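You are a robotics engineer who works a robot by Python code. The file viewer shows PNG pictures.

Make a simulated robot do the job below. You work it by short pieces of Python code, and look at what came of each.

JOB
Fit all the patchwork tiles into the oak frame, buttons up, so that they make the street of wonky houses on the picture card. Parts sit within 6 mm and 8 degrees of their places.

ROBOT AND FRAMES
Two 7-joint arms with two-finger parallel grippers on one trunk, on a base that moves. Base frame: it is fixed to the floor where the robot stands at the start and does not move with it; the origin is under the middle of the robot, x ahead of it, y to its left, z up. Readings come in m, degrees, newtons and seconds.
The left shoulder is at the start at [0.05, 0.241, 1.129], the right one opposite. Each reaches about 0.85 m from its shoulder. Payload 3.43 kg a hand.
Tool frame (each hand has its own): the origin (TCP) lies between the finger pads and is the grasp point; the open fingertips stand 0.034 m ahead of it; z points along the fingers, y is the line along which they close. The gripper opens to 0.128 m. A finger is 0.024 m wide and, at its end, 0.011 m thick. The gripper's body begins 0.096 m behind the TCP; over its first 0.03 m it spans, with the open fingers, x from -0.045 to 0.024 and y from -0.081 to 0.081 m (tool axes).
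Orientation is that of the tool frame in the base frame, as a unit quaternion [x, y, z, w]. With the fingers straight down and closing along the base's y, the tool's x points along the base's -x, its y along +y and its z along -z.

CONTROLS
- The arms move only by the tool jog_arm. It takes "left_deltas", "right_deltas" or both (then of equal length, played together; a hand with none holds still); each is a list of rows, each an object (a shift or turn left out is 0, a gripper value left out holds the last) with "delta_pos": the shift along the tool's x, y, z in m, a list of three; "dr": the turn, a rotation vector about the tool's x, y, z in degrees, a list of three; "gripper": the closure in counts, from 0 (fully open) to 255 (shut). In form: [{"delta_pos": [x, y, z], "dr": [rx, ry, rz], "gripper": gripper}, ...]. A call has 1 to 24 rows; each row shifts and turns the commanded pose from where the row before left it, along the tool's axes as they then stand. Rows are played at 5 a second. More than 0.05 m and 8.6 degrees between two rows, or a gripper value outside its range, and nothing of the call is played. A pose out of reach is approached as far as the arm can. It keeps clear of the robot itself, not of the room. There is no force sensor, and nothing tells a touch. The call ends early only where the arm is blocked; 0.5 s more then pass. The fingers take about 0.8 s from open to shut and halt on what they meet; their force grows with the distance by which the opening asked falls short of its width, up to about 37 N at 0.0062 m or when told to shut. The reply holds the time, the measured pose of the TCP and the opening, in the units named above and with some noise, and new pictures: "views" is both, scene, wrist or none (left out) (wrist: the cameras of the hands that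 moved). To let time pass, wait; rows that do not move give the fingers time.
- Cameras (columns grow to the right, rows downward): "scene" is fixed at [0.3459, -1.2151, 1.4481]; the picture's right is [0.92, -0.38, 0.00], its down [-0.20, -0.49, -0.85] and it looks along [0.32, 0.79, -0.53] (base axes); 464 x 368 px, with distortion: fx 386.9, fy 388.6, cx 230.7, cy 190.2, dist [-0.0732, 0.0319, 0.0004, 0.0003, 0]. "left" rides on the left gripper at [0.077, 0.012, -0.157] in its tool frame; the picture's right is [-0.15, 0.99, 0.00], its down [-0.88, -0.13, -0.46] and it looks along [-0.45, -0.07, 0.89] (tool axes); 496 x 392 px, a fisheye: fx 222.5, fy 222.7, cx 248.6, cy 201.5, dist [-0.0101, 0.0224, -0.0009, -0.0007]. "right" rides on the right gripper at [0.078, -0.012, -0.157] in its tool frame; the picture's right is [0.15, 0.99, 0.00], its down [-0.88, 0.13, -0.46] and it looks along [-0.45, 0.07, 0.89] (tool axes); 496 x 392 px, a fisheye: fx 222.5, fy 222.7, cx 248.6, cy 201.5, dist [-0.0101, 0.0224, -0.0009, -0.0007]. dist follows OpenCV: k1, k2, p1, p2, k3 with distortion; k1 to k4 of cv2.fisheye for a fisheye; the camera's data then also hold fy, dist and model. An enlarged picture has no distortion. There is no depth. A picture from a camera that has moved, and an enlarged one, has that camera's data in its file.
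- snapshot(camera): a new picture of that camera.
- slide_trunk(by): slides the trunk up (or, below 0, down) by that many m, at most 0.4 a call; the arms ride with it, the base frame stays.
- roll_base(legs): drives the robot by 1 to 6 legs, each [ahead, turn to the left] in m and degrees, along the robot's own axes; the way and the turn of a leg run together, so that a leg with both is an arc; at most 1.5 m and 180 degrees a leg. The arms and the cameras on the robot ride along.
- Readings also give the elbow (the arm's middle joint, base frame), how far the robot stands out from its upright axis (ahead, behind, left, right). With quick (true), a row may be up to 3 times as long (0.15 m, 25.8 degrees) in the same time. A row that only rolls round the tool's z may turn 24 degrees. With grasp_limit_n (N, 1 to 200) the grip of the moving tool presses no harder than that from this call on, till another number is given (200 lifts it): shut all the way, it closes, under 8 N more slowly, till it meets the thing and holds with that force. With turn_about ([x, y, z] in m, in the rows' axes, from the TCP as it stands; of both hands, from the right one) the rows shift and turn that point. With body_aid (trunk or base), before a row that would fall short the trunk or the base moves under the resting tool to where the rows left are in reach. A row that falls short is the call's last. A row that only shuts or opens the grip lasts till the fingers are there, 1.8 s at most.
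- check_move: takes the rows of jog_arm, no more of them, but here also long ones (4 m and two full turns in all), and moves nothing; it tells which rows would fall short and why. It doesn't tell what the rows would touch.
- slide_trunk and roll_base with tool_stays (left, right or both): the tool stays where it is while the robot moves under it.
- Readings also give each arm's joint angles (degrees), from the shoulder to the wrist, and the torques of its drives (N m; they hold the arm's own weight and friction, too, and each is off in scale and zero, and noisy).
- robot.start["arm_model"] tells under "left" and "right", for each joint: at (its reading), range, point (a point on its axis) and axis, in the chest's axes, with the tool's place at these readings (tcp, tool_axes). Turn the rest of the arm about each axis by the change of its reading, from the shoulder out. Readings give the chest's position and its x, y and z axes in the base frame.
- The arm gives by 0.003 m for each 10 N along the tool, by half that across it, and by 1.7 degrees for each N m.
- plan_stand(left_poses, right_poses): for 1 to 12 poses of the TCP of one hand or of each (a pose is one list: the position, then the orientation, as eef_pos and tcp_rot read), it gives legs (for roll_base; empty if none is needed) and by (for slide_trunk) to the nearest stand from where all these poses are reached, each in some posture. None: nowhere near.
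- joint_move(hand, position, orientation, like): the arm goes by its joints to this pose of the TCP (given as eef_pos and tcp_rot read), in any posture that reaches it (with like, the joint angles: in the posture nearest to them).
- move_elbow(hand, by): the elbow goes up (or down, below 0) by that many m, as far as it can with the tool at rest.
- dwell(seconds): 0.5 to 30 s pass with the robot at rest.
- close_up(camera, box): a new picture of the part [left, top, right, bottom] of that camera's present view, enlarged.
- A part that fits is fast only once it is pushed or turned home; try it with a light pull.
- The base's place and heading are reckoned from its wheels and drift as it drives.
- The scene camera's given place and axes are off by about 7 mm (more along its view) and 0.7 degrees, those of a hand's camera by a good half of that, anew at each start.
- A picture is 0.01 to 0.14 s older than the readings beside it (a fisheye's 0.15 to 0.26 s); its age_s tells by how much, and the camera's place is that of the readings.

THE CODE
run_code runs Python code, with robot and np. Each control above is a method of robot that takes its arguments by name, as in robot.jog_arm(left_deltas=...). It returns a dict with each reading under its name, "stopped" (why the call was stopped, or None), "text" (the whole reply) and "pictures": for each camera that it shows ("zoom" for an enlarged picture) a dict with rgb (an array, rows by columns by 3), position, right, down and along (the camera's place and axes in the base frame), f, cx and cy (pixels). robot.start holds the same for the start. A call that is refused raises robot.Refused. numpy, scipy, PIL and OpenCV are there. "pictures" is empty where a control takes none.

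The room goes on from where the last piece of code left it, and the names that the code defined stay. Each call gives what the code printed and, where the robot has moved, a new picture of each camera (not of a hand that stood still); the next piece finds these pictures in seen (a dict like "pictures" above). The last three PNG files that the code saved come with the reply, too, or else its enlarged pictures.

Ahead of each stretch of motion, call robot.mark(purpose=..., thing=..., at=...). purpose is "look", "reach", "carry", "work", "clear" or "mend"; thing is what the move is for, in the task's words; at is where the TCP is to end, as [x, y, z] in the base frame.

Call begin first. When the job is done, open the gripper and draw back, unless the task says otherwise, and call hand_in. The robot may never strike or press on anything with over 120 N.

Request:
begin()

```text
The code runs in /workdir/runs/start0.
time: 0.0
left_eef_pos: [0.4692, -0.0029, 1.0655]
left_tcp_rot: [-0.002, 1.0, -0.001, 0.0]
left_width: 0.1279
left_joint angles: [108.0, 7.2, -83.2, 72.9, -75.2, 103.5, -111.5]
left_joint torques: [18.82, -0.56, 6.4, -2.52, -0.04, 0.12, 0.06]
left_elbow: [0.3417, 0.2619, 1.2268]
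right_eef_pos: [0.3531, -0.3631, 1.0616]
right_tcp_rot: [0.001, 1.0, -0.001, 0.0]
right_width: 0.1281
right_joint angles: [-10.1, 117.3, 27.1, 113.2, -59.3, 92.6, -147.0]
right_joint torques: [7.17, 8.45, 5.15, -3.06, 0.01, 0.04, -0.02]
right_elbow: [0.0947, -0.5132, 1.2747]
trunk travel left (down, up): [-0.3, 0.101]
robot x, y, heading: [-0.0004, -0.0002, -0.1]
stands out: [0.514, 0.28, 0.323, 0.586]
chest position: [-0.0013, 0.0017, 1.1291]
chest axes: [[1.0, 0.0, 0.0], [0.0, 1.0, 0.0], [0.0, 0.0, 1.0]]
at 0 s; pictures: scene, right, left
```

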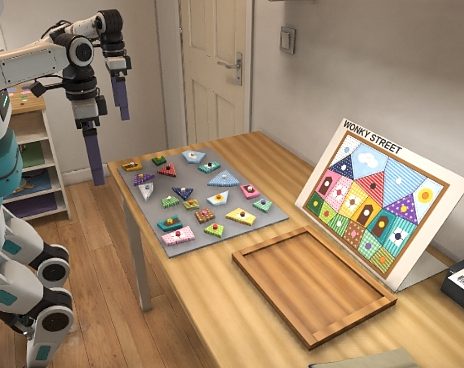

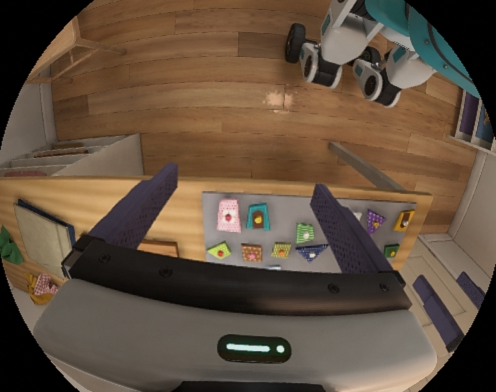

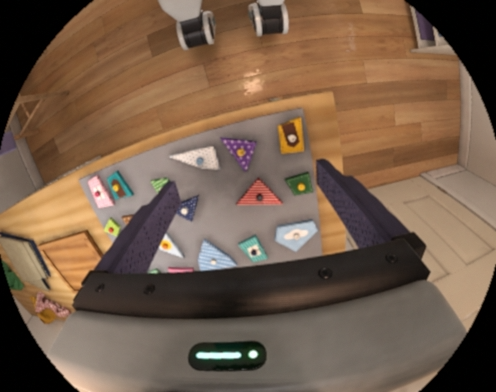

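```python
import numpy as np, cv2
from PIL import Image
print(robot.start.keys())
for k,v in robot.start['pictures'].items():
    print(k,{a:(b if a!='rgb' else b.shape) for a,b in v.items()})
print(robot.start['arm_model'])
r=robot.close_up(camera='scene',box=[300,110,464,295])
print(r['text'])
z=r['pictures']['zoom']; print({a:(b if a!='rgb' else b.shape) for a,b in z.items()})
r=robot.close_up(camera='scene',box=[110,140,295,265])
r=robot.close_up(camera='scene',box=[220,215,410,360])
```

```text
dict_keys(['stopped', 'text', 'time', 'left_eef_pos', 'left_tcp_rot', 'left_width', 'left_joint angles', 'left_joint torques', 'left_elbow', 'right_eef_pos', 'right_tcp_rot', 'right_width', 'right_joint angles', 'right_joint torques', 'right_elbow', 'trunk travel left (down, up)', 'robot x, y, heading', 'stands out', 'chest position', 'chest axes', 'pictures', 'arm_model'])
scene {'position': array([ 0.3459, -1.2151,  1.4481]), 'right': array([ 0.9245, -0.3811,  0.    ]), 'down': array([-0.2004, -0.4862, -0.8506]), 'along': array([ 0.3242,  0.7864, -0.5259]), 'f': 386.9, 'cx': 230.7, 'cy': 190.2, 'fy': 388.6, 'dist': array([-0.0732,  0.0319,  0.0004,  0.0003,  0.    ]), 'model': 'radial', 'age_s': 0.028, 'rgb': (368, 464, 3)}
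right {'position': array([ 0.2755, -0.3761,  1.2175]), 'right': array([-0.1446,  0.9895, -0.0022]), 'down': array([0.8804, 0.1296, 0.4563]), 'along': array([ 0.4518,  0.064 , -0.8899]), 'f': 222.5, 'cx': 248.6, 'cy': 201.5, 'fy': 222.7, 'dist': array([-0.0101,  0.0224, -0.0009, -0.0007]), 'model': 'fisheye', 'age_s': 0.24, 'rgb': (392, 496, 3)}
left {'position': array([0.3918, 0.0078, 1.2204]), 'right': array([1.469e-01, 9.892e-01, 8.000e-04]), 'down': array([ 0.8797, -0.1311,  0.457 ]), 'along': array([ 0.4522, -0.0665, -0.8895]), 'f': 222.5, 'cx': 248.6, 'cy': 201.5, 'fy': 222.7, 'dist': array([-0.0101,  0.0224, -0.0009, -0.0007]), 'model': 'fisheye', 'age_s': 0.161, 'rgb': (392, 496, 3)}
{'left': {'at': [107.99, 7.23, -83.24, 72.86, -75.18, 103.54, -111.48], 'range': [[-66.0, 170.0], [-23.0, 147.0], [-147.0, 147.0], [2.0, 144.0], [-164.0, 164.0], [-115.0, 115.0], [-172.0, 172.0]], 'point': [[0.05, 0.1768, 0.0], [0.05, 0.2412, 0.0], [0.1377, 0.2528, 0.0285], [0.3441, 0.2604, 0.098], [0.396, 0.1818, 0.1255], [0.4687, -0.0026, 0.1732], [0.4687, -0.0027, 0.1182]], 'axis': [[0.0, -1.0, 0.0], [-0.3089, 0.0, 0.9511], [-0.9435, -0.1258, -0.3064], [0.3208, -0.1168, -0.9399], [-0.3568, 0.9043, -0.2342], [0.9302, 0.367, -0.0002], [0.0001, 0.0002, 1.0]], 'slides': [False, False, False, False, False, False, False], 'tcp': [0.4687, -0.0027, -0.0628], 'tool_axes': [[-1.0, -0.0009, 0.0001], [-0.0009, 1.0, -0.0002], [-0.0001, -0.0002, -1.0]]}, 'right': {'at': [-10.1, 117.31, 27.14, 113.22, -59.27, 92.57, -147.01], 'range': [[-66.0, 170.0], [-23.0, 147.0], [-147.0, 147.0], [2.0, 144.0], [-164.0, 164.0], [-115.0, 115.0], [-172.0, 172.0]], 'point': [[0.05, -0.1767, 0.0], [0.05, -0.2411, 0.0], [0.0575, -0.3238, 0.042], [0.0939, -0.5124, 0.1449], [0.1834, -0.475, 0.1594], [0.3545, -0.3643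, 0.1686], [0.3545, -0.3643, 0.1136]], 'axis': [[0.0, -1.0, 0.0], [-0.9845, 0.0, 0.1754], [0.0805, -0.8886, 0.4516], [-0.3104, 0.4082, 0.8585], [0.8387, 0.5427, 0.0452], [-0.5432, 0.8396, -0.0004], [0.0005, -0.0002, -1.0]], 'slides': [False, False, False, False, False, False, False], 'tcp': [0.3546, -0.3643, -0.0674], 'tool_axes': [[-1.0, 0.0015, -0.0005], [0.0015, 1.0, -0.0002], [0.0005, -0.0002, -1.0]]}}
1.98 times; it has an f, cx and cy of its own
{'position': array([ 0.3459, -1.2151,  1.4481]), 'right': array([ 0.9245, -0.3811,  0.    ]), 'down': array([-0.2004, -0.4862, -0.8506]), 'along': array([ 0.3242,  0.7864, -0.5259]), 'f': 764.9, 'cx': -18.8, 'cy': 162.0, 'age_s': 0.028, 'rgb': (374, 464, 3)}
at 0 s; pictures: 002_zoom.png, 003_zoom.png, 004_zoom.png
```

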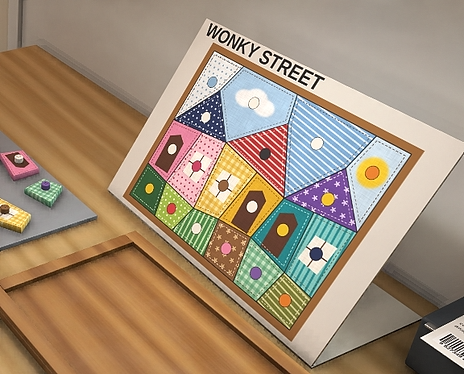

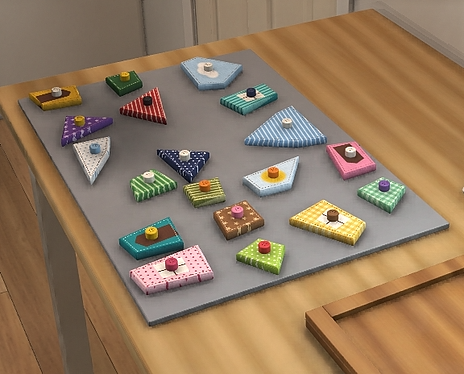

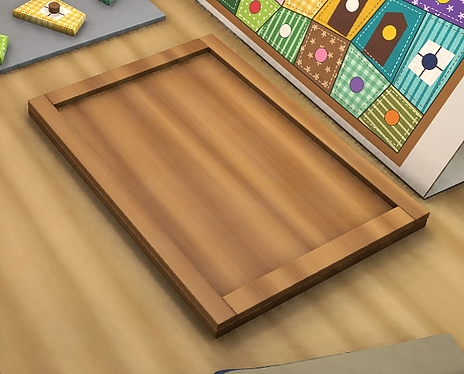

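```python
import pickle,os
def zoom(cam,box):
    return robot.close_up(camera=cam,box=[int(b) for b in box])['pictures']['zoom']
def mosaic(cam,box,bw=77,bh=61,S=6.0,ov=8):
    x0,y0,x1,y1=box
    zs=[]
    xs=list(np.linspace(x0,x1-bw,int(np.ceil((x1-x0-bw)/(bw-ov)))+1)) if x1-x0>bw else [x0]
    ys=list(np.linspace(y0,y1-bh,int(np.ceil((y1-y0-bh)/(bh-ov)))+1)) if y1-y0>bh else [y0]
    for y in ys:
        for x in xs:
            zs.append(zoom(cam,[round(x),round(y),round(x)+bw,round(y)+bh]))
    return zs
def camR(c): return np.array([c['right'],c['down'],c['along']],float)
def proj(c,P):
    P=np.asarray(P,float)
    q=(P-c['position'])@camR(c).T
    if 'dist' not in c or c.get('dist') is None:
        return np.stack([c['f']*q[...,0]/q[...,2]+c['cx'],c.get('fy',c['f'])*q[...,1]/q[...,2]+c['cy']],-1),q[...,2]
    d=c['dist']
    if c['model']=='fisheye':
        r=np.hypot(q[...,0],q[...,1])+1e-12; th=np.arctan2(r,q[...,2])
        td=th*(1+d[0]*th**2+d[1]*th**4+d[2]*th**6+d[3]*th**8)
        return np.stack([c['f']*td*q[...,0]/r+c['cx'],c['fy']*td*q[...,1]/r+c['cy']],-1),q[...,2]
    x=q[...,0]/q[...,2];y=q[...,1]/q[...,2];r2=x*x+y*y
    k=1+d[0]*r2+d[1]*r2*r2+d[4]*r2**3
    xd=x*k+2*d[2]*x*y+d[3]*(r2+2*x*x); yd=y*k+d[2]*(r2+2*y*y)+2*d[3]*x*y
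    return np.stack([c['f']*xd+c['cx'],c['fy']*yd+c['cy']],-1),q[...,2]
def sample(cams,P):
    out=np.zeros(P.shape[:-1]+(3,),np.float32); W=np.zeros(P.shape[:-1],np.float32)
    for c in cams:
        uv,d=proj(c,P); h,w=c['rgb'].shape[:2]
        wt=np.minimum(np.minimum(uv[...,0],w-1-uv[...,0]),np.minimum(uv[...,1],h-1-uv[...,1]))
        wt=np.clip(wt,0,30).astype(np.float32)*(d>0)
        if wt.max()<=0: continue
        im=cv2.remap(np.ascontiguousarray(c['rgb']),uv[...,0].astype(np.float32),uv[...,1].astype(np.float32),cv2.INTER_CUBIC)
        out+=im*wt[...,None];W+=wt
    return np.clip(out/np.maximum(W,1e-6)[...,None],0,255).astype(np.uint8)
zs0=mosaic('scene',[100,110,464,368])
print(len(zs0)); print([(z['f'],z['cx'],z['cy'],z['rgb'].shape) for z in zs0[:7]])
sc=robot.start['pictures']['scene']
def virt(cams,ref,F,u0,v0,w,h):
    u,v=np.meshgrid(np.arange(w),np.arange(h))
    c=dict(position=ref['position'],right=ref['right'],down=ref['down'],along=ref['along'],f=F,cx=-u0,cy=-v0)
    D=np.stack([(u+u0)/F,(v+v0)/F,np.ones_like(u,float)],-1)@np.linalg.inv(camR(ref)).T+ref['position']
    c['rgb']=sample(cams,D); return c
F=386.9*6
big=virt(zs0,sc,F,-800,-490,2280,1620)
def save(n,im): Image.fromarray(im).save(n)
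save('card.png',big['rgb'][0:1150,1180:2280])
save('mat.png',big['rgb'][180:980,50:1200])
save('frame.png',big['rgb'][650:1520,750:1900])
```

```text
30
[(2289.1, 781.9, 482.5, (374, 464, 3)), (2319.3, 444.1, 484.8, (374, 464, 3)), (2321.8, 94.6, 485.2, (374, 464, 3)), (2301.6, -246.2, 483.6, (374, 464, 3)), (2259.8, -582.9, 480.2, (374, 464, 3)), (2210.3, -902.9, 476.1, (374, 464, 3)), (2299.1, 783.3, 191.1, (374, 464, 3))]
at 0 s; pictures: card.png, mat.png, frame.png
```

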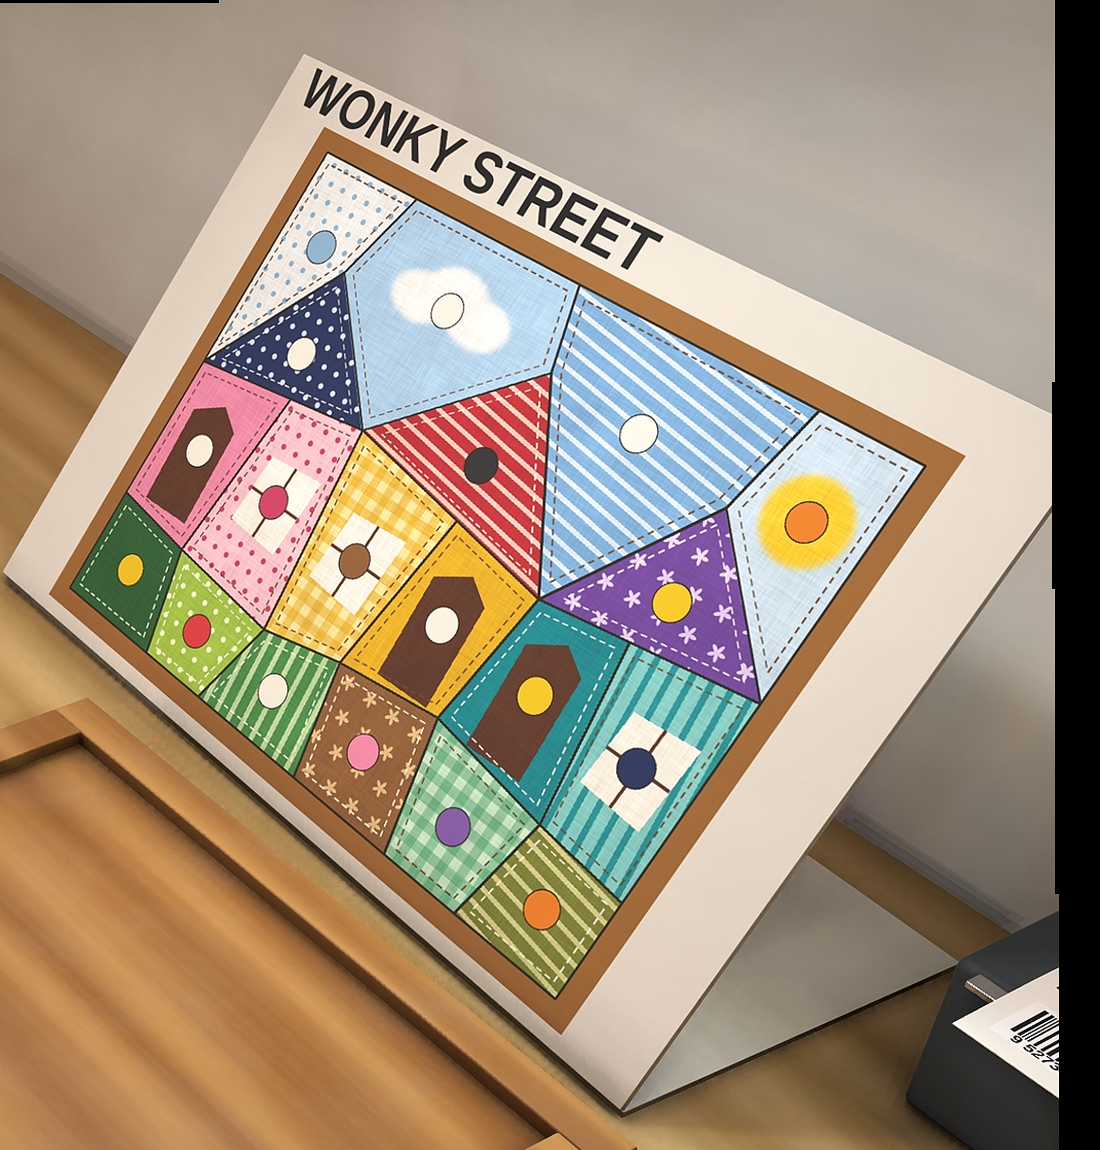

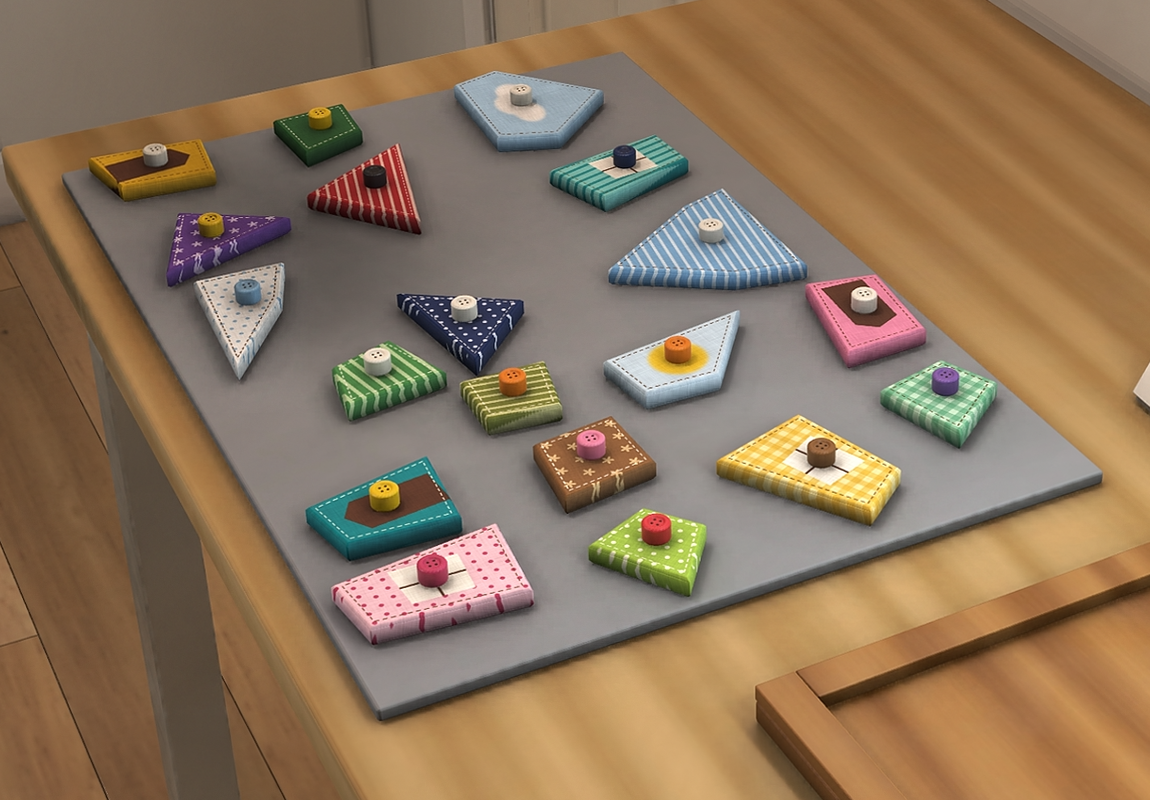

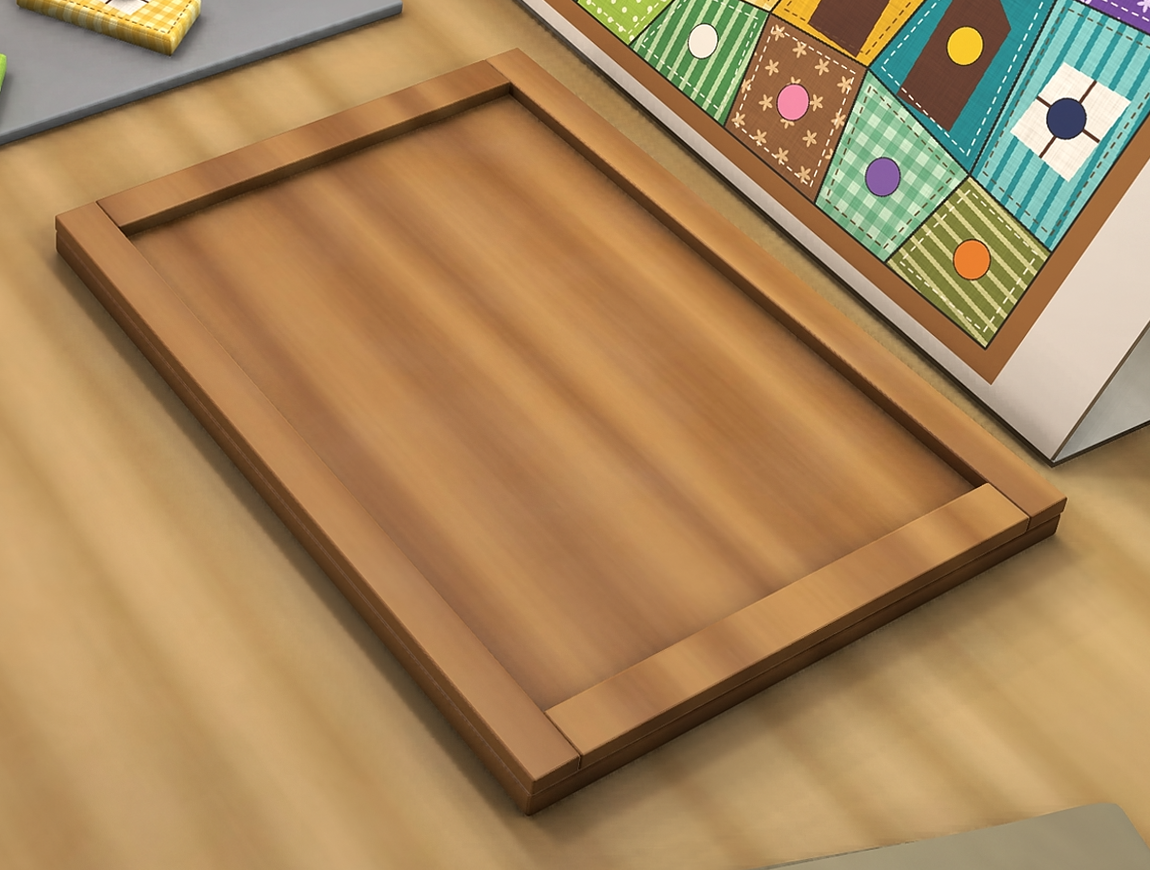

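```python
zl0=mosaic('left',[30,85,350,300],bw=82,bh=65)
zr0=mosaic('right',[130,180,440,290],bw=82,bh=65)
print(len(zl0),len(zr0))
for z in zl0[:2]+zr0[:1]: print({a:(b if a!='rgb' else b.shape) for a,b in z.items()})
def ortho(cams,z,x0,x1,y0,y1,res=0.0005):
    # picture: up=+x, right=-y
    xs=np.arange(x1,x0,-res); ys=np.arange(y1,y0,-res)
    Y,X=np.meshgrid(ys,xs)
    return sample(cams,np.stack([X,Y,np.full_like(X,z)],-1))
save('a.png',ortho(zl0,0.76,0.4,0.95,-0.5,0.2,0.0006))
save('b.png',ortho(zr0,0.76,0.4,0.95,-0.5,0.2,0.0006))
save('c.png',ortho(zs0,0.76,0.4,0.95,-0.5,0.2,0.0006))
```

```text
20 10
{'position': array([0.3918, 0.0078, 1.2204]), 'right': array([1.469e-01, 9.892e-01, 8.000e-04]), 'down': array([ 0.8797, -0.1311,  0.457 ]), 'along': array([ 0.4522, -0.0665, -0.8895]), 'f': 500.8, 'cx': 856.7, 'cy': 543.9, 'age_s': 0.161, 'rgb': (496, 496, 3)}
{'position': array([0.3918, 0.0078, 1.2204]), 'right': array([1.469e-01, 9.892e-01, 8.000e-04]), 'down': array([ 0.8797, -0.1311,  0.457 ]), 'along': array([ 0.4522, -0.0665, -0.8895]), 'f': 814.7, 'cx': 794.1, 'cy': 639.3, 'age_s': 0.161, 'rgb': (496, 496, 3)}
{'position': array([ 0.2755, -0.3761,  1.2175]), 'right': array([-0.1446,  0.9895, -0.0022]), 'down': array([0.8804, 0.1296, 0.4563]), 'along': array([ 0.4518,  0.064 , -0.8899]), 'f': 1144.1, 'cx': 685.8, 'cy': 183.5, 'age_s': 0.24, 'rgb': (496, 496, 3)}
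at 0 s; pictures: a.png, b.png, c.png
```

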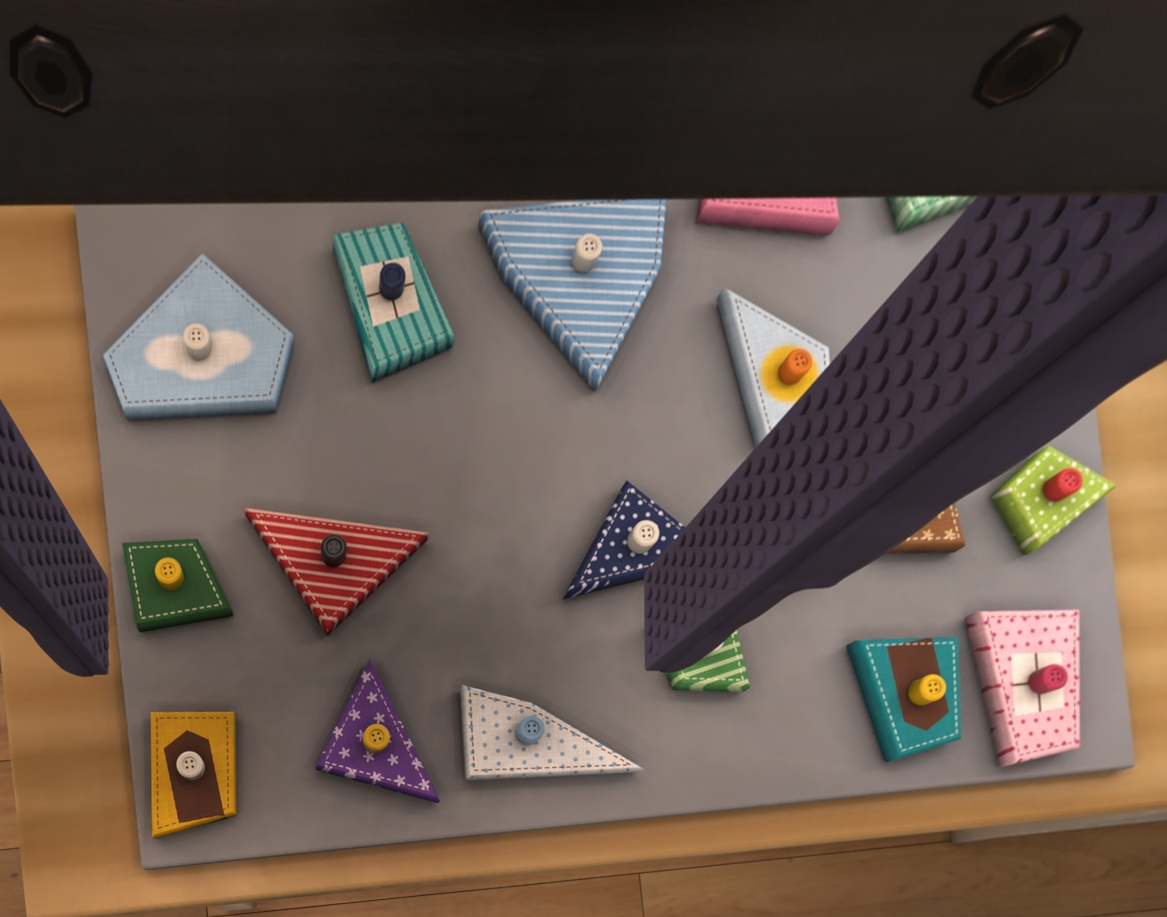

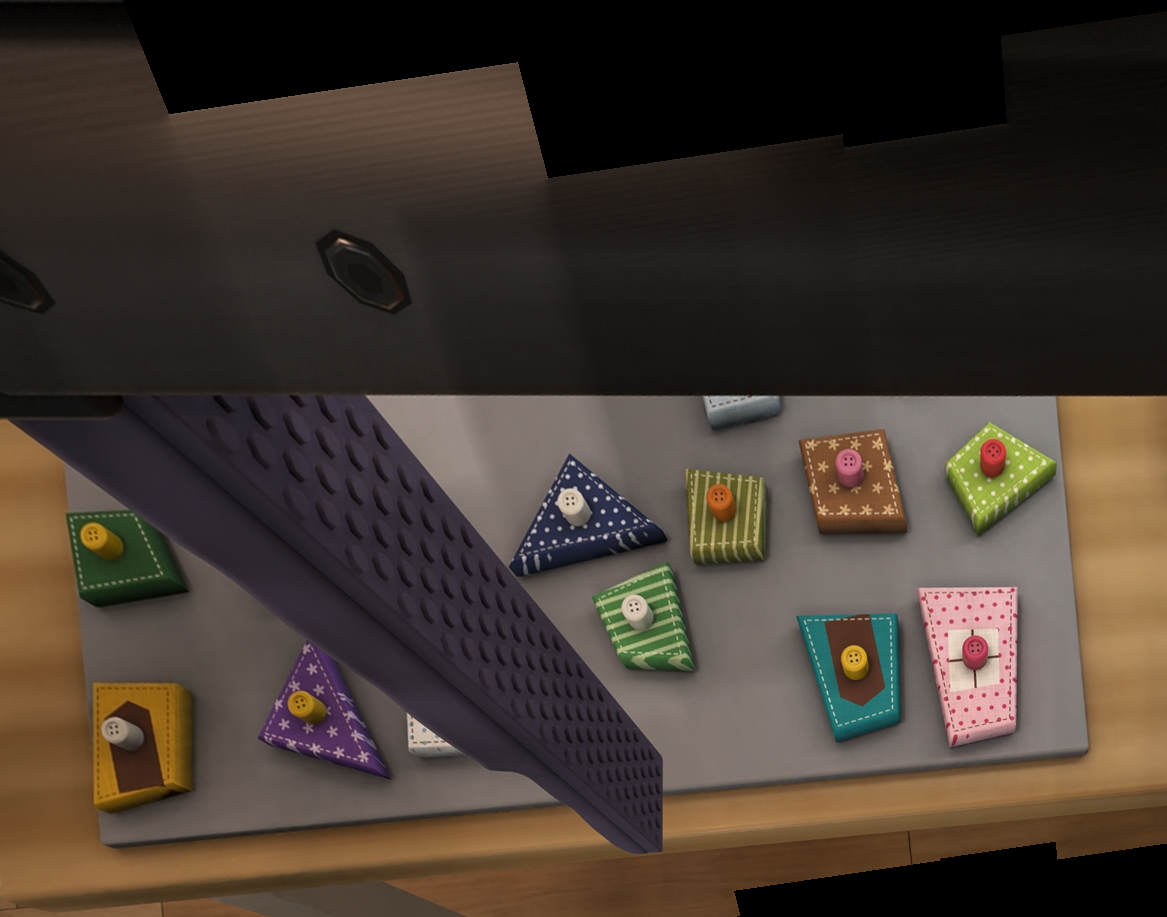

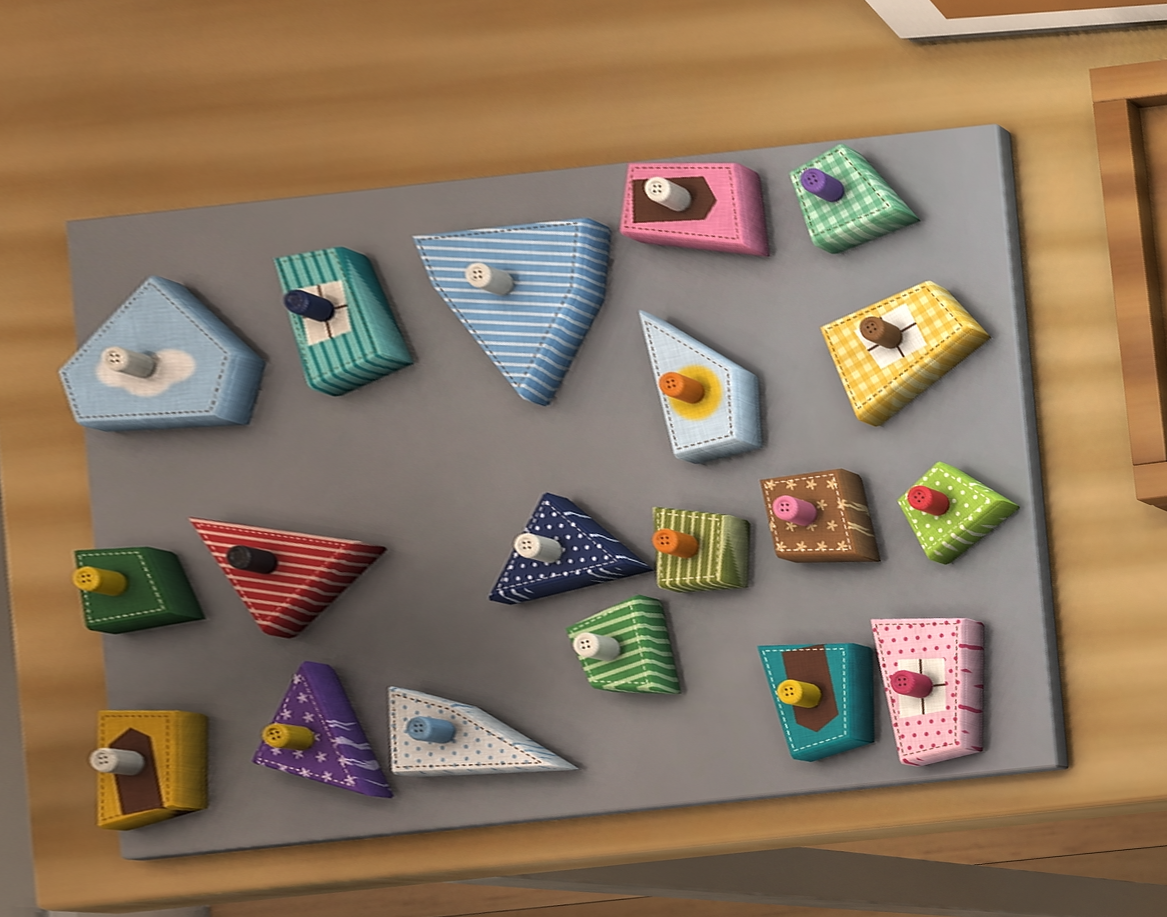

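```python
from scipy.optimize import least_squares
from scipy.spatial.transform import Rotation as Rot
def ray(c,uv):
    uv=np.asarray(uv,float)
    d=np.stack([(uv[...,0]-c['cx'])/c['f'],(uv[...,1]-c['cy'])/c['f'],np.ones(uv.shape[:-1])],-1)@np.linalg.inv(camR(c)).T
    return d/np.linalg.norm(d,axis=-1,keepdims=True)
def onz(c,uv,z):
    d=ray(c,uv); t=(z-c['position'][2])/d[...,2]; return c['position']+d*t[...,None]
cc=np.array([(327,152),(926,466),(557,999),(71,586)],float)+[1180,0]
# aspect from PnP
def res(p):
    R=Rot.from_rotvec(p[:3]).as_matrix(); a=p[6]
    P=np.array([[0,0,0],[a,0,0],[a,-1,0],[0,-1,0]])*0.24@R.T+p[3:6]
    return (proj(big,P)[0]-cc).ravel()
R0=np.array([[0,-1,0],[0.5,0,0.866],[-0.866,0,0.5]]).T
s=least_squares(res,np.r_[Rot.from_matrix(R0).as_rotvec(),1.05,-0.4,1.0,1.4]); print(s.x,s.fun,Rot.from_rotvec(s.x[:3]).as_matrix())
fi=np.array([(120,226),(510,82),(990,483),(545,712)],float)+[750,650]
fo=np.array([(55,216),(517,48),(1067,498),(533,783)],float)+[750,650]
for z in (0.75,0.77):
    for f in (fi,fo):
        P=onz(big,f,z); print(P.round(4),np.linalg.norm(P-np.roll(P,-1,0),axis=1))
asp=s.x[6]
Hc=cv2.getPerspectiveTransform(np.float32([[50,50],[50+800*asp,50],[50+800*asp,850],[50,850]]),np.float32(cc))
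cardr=cv2.warpPerspective(big['rgb'],Hc,(int(100+800*asp),900),flags=cv2.WARP_INVERSE_MAP|cv2.INTER_CUBIC)
save('a.png',cardr)
```

```text
[ 0.82064526 -0.79539773 -1.35701778  1.03414983 -0.41174747  1.01232582
  1.34416458] [-0.063365   -0.0097839   0.05970476  0.01925876 -0.05513161 -0.03806118
  0.05544136  0.03253597] [[ 0.05521232  0.49986503 -0.86434169]
 [-0.9983788   0.0396319  -0.04085446]
 [ 0.01383379  0.86519608  0.50124282]]
[[ 0.6793 -0.489   0.75  ]
 [ 0.8985 -0.4652  0.75  ]
 [ 0.9354 -0.7591  0.75  ]
 [ 0.7142 -0.7836  0.75  ]] [0.22050902 0.29626297 0.22256878 0.29668392]
[[ 0.6548 -0.4716  0.75  ]
 [ 0.9166 -0.4427  0.75  ]
 [ 0.958  -0.7767  0.75  ]
 [ 0.6945 -0.8069  0.75  ]] [0.26335762 0.33658096 0.26517759 0.33761394]
[[ 0.6698 -0.5098  0.77  ]
 [ 0.8827 -0.4866  0.77  ]
 [ 0.9186 -0.7722  0.77  ]
 [ 0.7037 -0.796   0.77  ]] [0.21419161 0.28777528 0.21619236 0.28818416]
[[ 0.646  -0.4929  0.77  ]
 [ 0.9003 -0.4648  0.77  ]
 [ 0.9404 -0.7893  0.77  ]
 [ 0.6845 -0.8186  0.77  ]] [0.25581264 0.32693819 0.25758047 0.32794157]
at 0 s; pictures: a.png
```

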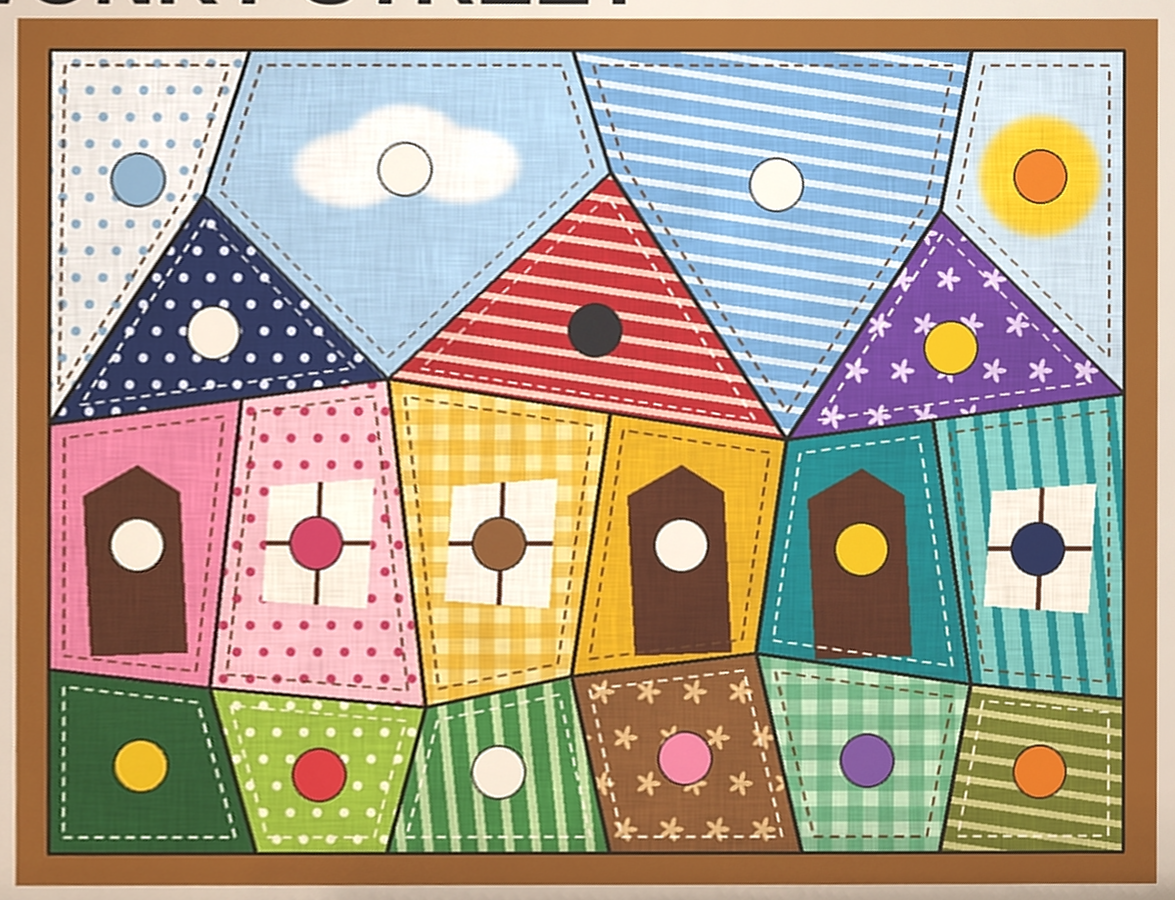

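```python
z1=zoom('scene',[0,100,200,368]); z2=zoom('right',[250,0,496,200]); z3=zoom('right',[0,0,250,260])
save('a.png',cv2.resize(z1['rgb'],None,fx=2,fy=2,interpolation=cv2.INTER_CUBIC))
save('b.png',cv2.resize(z2['rgb'],None,fx=2,fy=2,interpolation=cv2.INTER_CUBIC))
save('c.png',cv2.resize(robot.start['pictures']['right']['rgb'],None,fx=2,fy=2,interpolation=cv2.INTER_CUBIC))
q=[0,1,0,0]
fr=[[0.87,-0.49,0.80]+q,[0.90,-0.74,0.80]+q,[0.735,-0.76,0.80]+q,[0.70,-0.51,0.80]+q]
mt=[[0.74,0.08,0.80]+q,[0.49,0.085,0.80]+q,[0.54,-0.41,0.80]+q,[0.83,-0.31,0.80]+q]
for a in (dict(right_poses=fr),dict(left_poses=fr),dict(right_poses=fr+mt),dict(left_poses=fr+mt),dict(right_poses=fr+mt[2:]),dict(left_poses=mt,right_poses=fr)):
    try:
        r=robot.plan_stand(**a); print(list(a),r['text'])
    except Exception as e: print(e)
```

```text
['right_poses'] legs: [[0.0, -51.3], [0.4802, 0.0], [0.0, 66.3]]
by: 0.0
['left_poses'] legs: [[0.0, -69.4], [0.6408, 0.0], [0.0, 9.4]]
by: 0.0
['right_poses'] legs: None
by: None
['left_poses'] legs: None
by: None
['right_poses'] legs: [[0.0, -66.8], [0.5712, 0.0], [0.0, 126.8]]
by: 0.0
['left_poses', 'right_poses'] legs: [[0.0, -51.3], [0.4802, 0.0], [0.0, 51.3]]
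by: 0.0
at 0 s; pictures: scene, a.png, b.png, c.png
```

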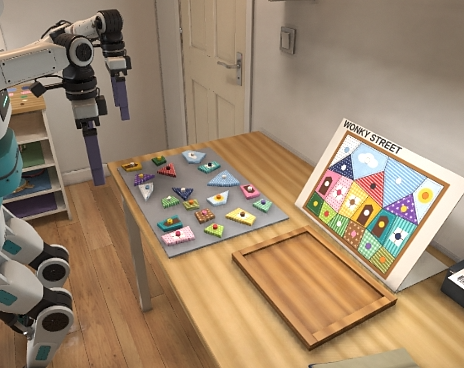

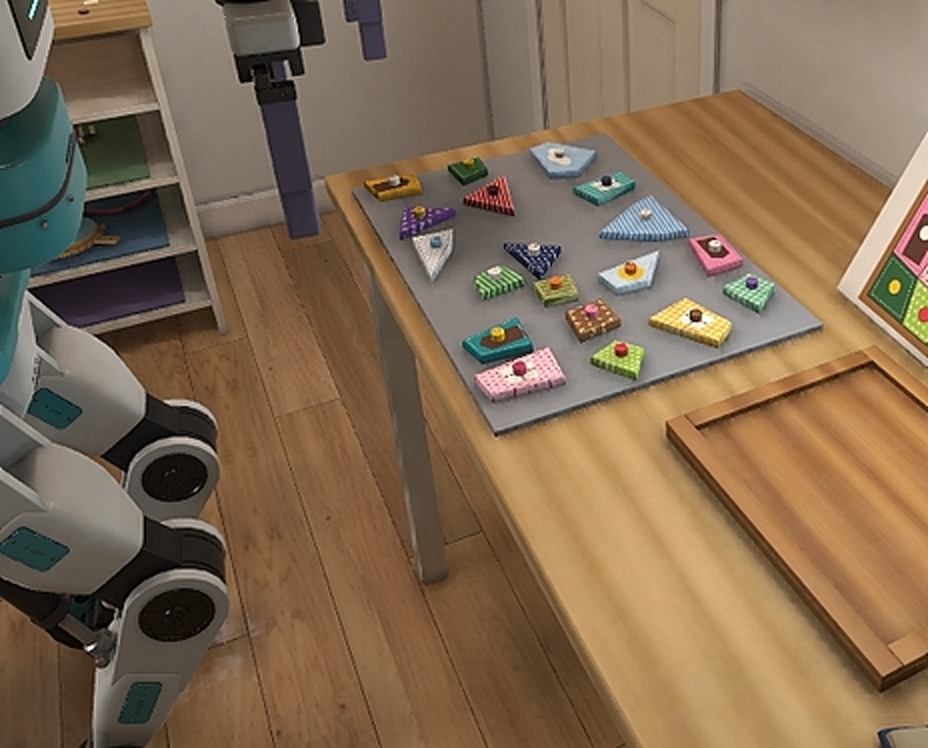

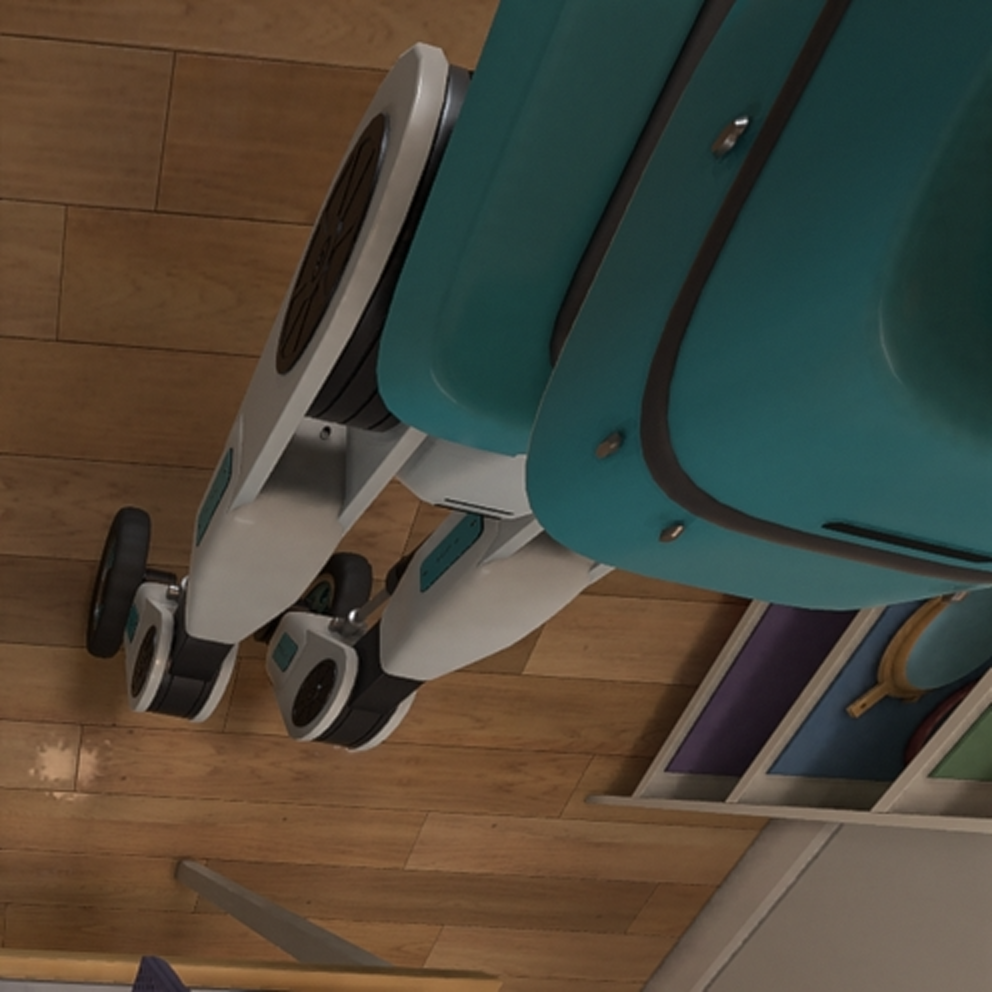

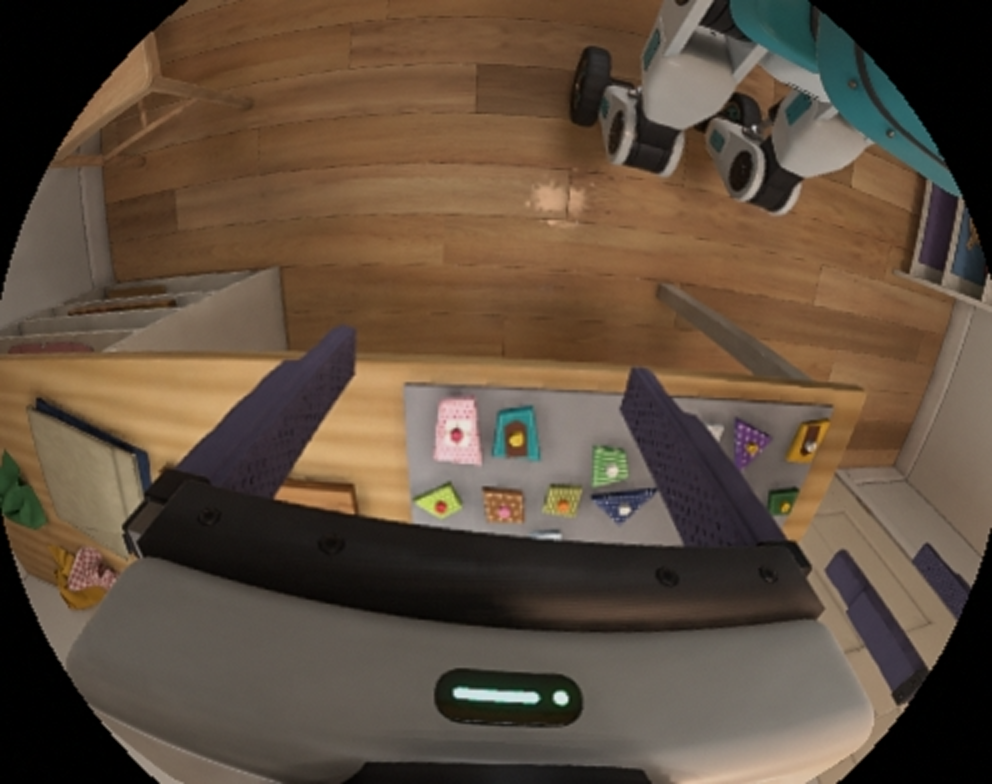

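```python
from scipy.ndimage import map_coordinates, gaussian_filter, gaussian_filter1d
def fitdark(im,p,q,w=6,m=0.1,n=60):
    g=im.astype(float).max(2) if im.ndim==3 else im
    p=np.array(p,float);q=np.array(q,float);d=(q-p)/np.linalg.norm(q-p);nn=np.array([-d[1],d[0]])
    ts=np.linspace(m,1-m,n); ss=np.arange(-w,w+.01,0.25); pts=[]
    for t in ts:
        c=p+(q-p)*t; P=c+ss[:,None]*nn
        v=map_coordinates(g,[P[:,1],P[:,0]],order=1); v=gaussian_filter1d(v,2)
        i=v.argmin(); th=v[i]+0.5*(min(v[:max(i,1)].max(),v[i:].max())-v[i])
        a=i;b=i
        while a>0 and v[a-1]<th:a-=1
        while b<len(v)-1 and v[b+1]<th:b+=1
        pts.append(c+nn*(ss[a]+ss[b])/2)
    pts=np.array(pts,np.float32)
    l=cv2.fitLine(pts,cv2.DIST_HUBER,0,0.01,0.01).ravel()
    nv=np.array([-l[1],l[0]]); return np.r_[nv,-nv@l[2:]]
def inter(ls):
    A=np.array(ls); return np.linalg.lstsq(A[:,:2],-A[:,2],rcond=None)[0]
c4=np.array([[50,50],[1125,50],[1125,852],[50,853]],float)
L=[fitdark(cardr,c4[i],c4[(i+1)%4],m=0.03,n=200) for i in range(4)]
c4=np.array([inter([L[i-1],L[i]]) for i in range(4)]); print(c4)
cc=cv2.perspectiveTransform(c4[None],Hc)[0]
s=least_squares(res,s.x); print(s.x[6],s.fun); asp=s.x[6]
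Hc=cv2.getPerspectiveTransform(np.float32([[50,50],[50+800*asp,50],[50+800*asp,850],[50,850]]),np.float32(cc))
cardr=cv2.warpPerspective(big['rgb'],Hc,(int(100+800*asp),900),flags=cv2.WARP_INVERSE_MAP|cv2.INTER_CUBIC)
V=dict(A0=(50,50),A1=(250,50),A2=(573,50),A3=(971,50),A4=(1125,50),R1=(205,196),R2=(611,173),R3=(942,211),
E0=(50,423),E1=(242,399),E2=(388,379),E3=(611,414),E4=(786,439),E5=(934,420),E6=(1125,394),
G0=(50,669),G1=(212,688),G2=(426,706),G3=(573,677),G4=(757,653),G5=(971,684),G6=(1125,698),
B0=(50,853),B1=(257,853),B2=(387,853),B3=(609,852),B4=(802,852),B5=(941,852),B6=(1125,852))
H0=cv2.getPerspectiveTransform(np.float32(c4),np.float32([[50,50],[50+800*asp,50],[50+800*asp,850],[50,850]]))
V={k:cv2.perspectiveTransform(np.array([[v]],float),H0)[0,0] for k,v in V.items()}
T=dict(white='A0 A1 R1 E0',cloud='A1 A2 R2 E2 R1',bstripe='A2 A3 R3 E4 R2',sun='A3 A4 E6 R3',
navy='R1 E2 E0',red='R2 E4 E2',purple='R3 E6 E4',pdoor='E0 E1 G1 G0',pwin='E1 E2 G2 G1',ywin='E2 E3 G3 G2',ydoor='E3 E4 G4 G3',tdoor='E4 E5 G5 G4',twin='E5 E6 G6 G5',
dgreen='G0 G1 B1 B0',lime='G1 G2 B2 B1',gstripe='G2 G3 B3 B2',brown='G3 G4 B4 B3',mint='G4 G5 B5 B4',olive='G5 G6 B6 B5')
T={k:v.split() for k,v in T.items()}
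E=set()
for t in T.values():
    for i in range(len(t)): E.add(tuple(sorted((t[i],t[i-1]))))
for it in range(2):
    LL={e:fitdark(cardr,V[e[0]],V[e[1]],w=5) for e in E}
    V2={k:inter([l for e,l in LL.items() if k in e]) for k in V if k not in('E1','E3','E5')}
    for k,e in (('E1',('E0','E2')),('E3',('E2','E4')),('E5',('E4','E6'))): V2[k]=inter([LL[e],LL[(k,'G'+k[1])]])
    print(max(np.linalg.norm(V2[k]-V[k]) for k in V)); V=V2
def centroid(P):
    x,y=P.T; c=x*np.roll(y,-1)-np.roll(x,-1)*y
    return np.array([((x+np.roll(x,-1))*c).sum(),((y+np.roll(y,-1))*c).sum()])/(3*c.sum())
im=cardr.copy()
for k,t in T.items():
    P=np.array([V[a] for a in t]); c=centroid(P)
    cv2.polylines(im,[(P*16).astype(np.int32)],True,(0,255,0),1,cv2.LINE_AA,4); cv2.circle(im,tuple((c*16).astype(int)),26*16,(255,0,0),1,cv2.LINE_AA,4)
print({k:v.round(1).tolist() for k,v in V.items()})
save('a.png',im)
for i in range(3):
    r=robot.snapshot(camera='right'); print(r['text'], r['pictures']['right']['position'], r['pictures']['right']['along'])
```

```text
[[  49.238358   49.43818 ]
 [1124.2628     49.99702 ]
 [1122.8845    851.9682  ]
 [  47.99711   853.3792  ]]
1.3325416468704367 [ 0.02941413  0.00441666 -0.02790109 -0.00894412  0.02568947  0.01783486
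 -0.02562427 -0.01515123]
2.7801348396036087
0.14778844
{'A0': [50.20000076293945, 50.0], 'A1': [248.3000030517578, 50.0], 'A2': [568.0999755859375, 50.099998474121094], 'A3': [964.0999755859375, 49.900001525878906], 'A4': [1115.800048828125, 50.0], 'R1': [202.5, 195.10000610351562], 'R2': [606.0, 171.89999389648438], 'R3': [933.2000122070312, 210.10000610351562], 'E0': [50.099998474121094, 422.3999938964844], 'E2': [385.5, 377.29998779296875], 'E4': [781.2000122070312, 438.29998779296875], 'E6': [1116.0999755859375, 392.5], 'G0': [50.20000076293945, 667.2999877929688], 'G1': [209.10000610351562, 685.5999755859375], 'G2': [423.5, 704.7999877929688], 'G3': [568.0, 674.0], 'G4': [751.0999755859375, 651.2000122070312], 'G5': [964.0999755859375, 682.0], 'G6': [1116.0, 697.2000122070312], 'B0': [50.79999923706055, 849.5999755859375], 'B1': [254.89999389648438, 849.9000244140625], 'B2': [385.20001220703125, 850.0999755859375], 'B3': [605.7000122070312, 850.0], 'B4': [796.5999755859375, 850.0999755859375], 'B5': [933.5, 850.0999755859375], 'B6': [1115.800048828125, 849.0999755859375], 'E1': [240.60000610351562, 396.6000061035156], 'E3': [606.0999755859375, 411.1000061035156], 'E5': [926.0, 418.6000061035156]}
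taken [ 0.2755 -0.3761  1.2175] [ 0.4518  0.064  -0.8899]
taken [ 0.2755 -0.3761  1.2175] [ 0.4518  0.064  -0.8899]
taken [ 0.2755 -0.3761  1.2175] [ 0.4518  0.064  -0.8899]
at 0 s; pictures: a.png
```

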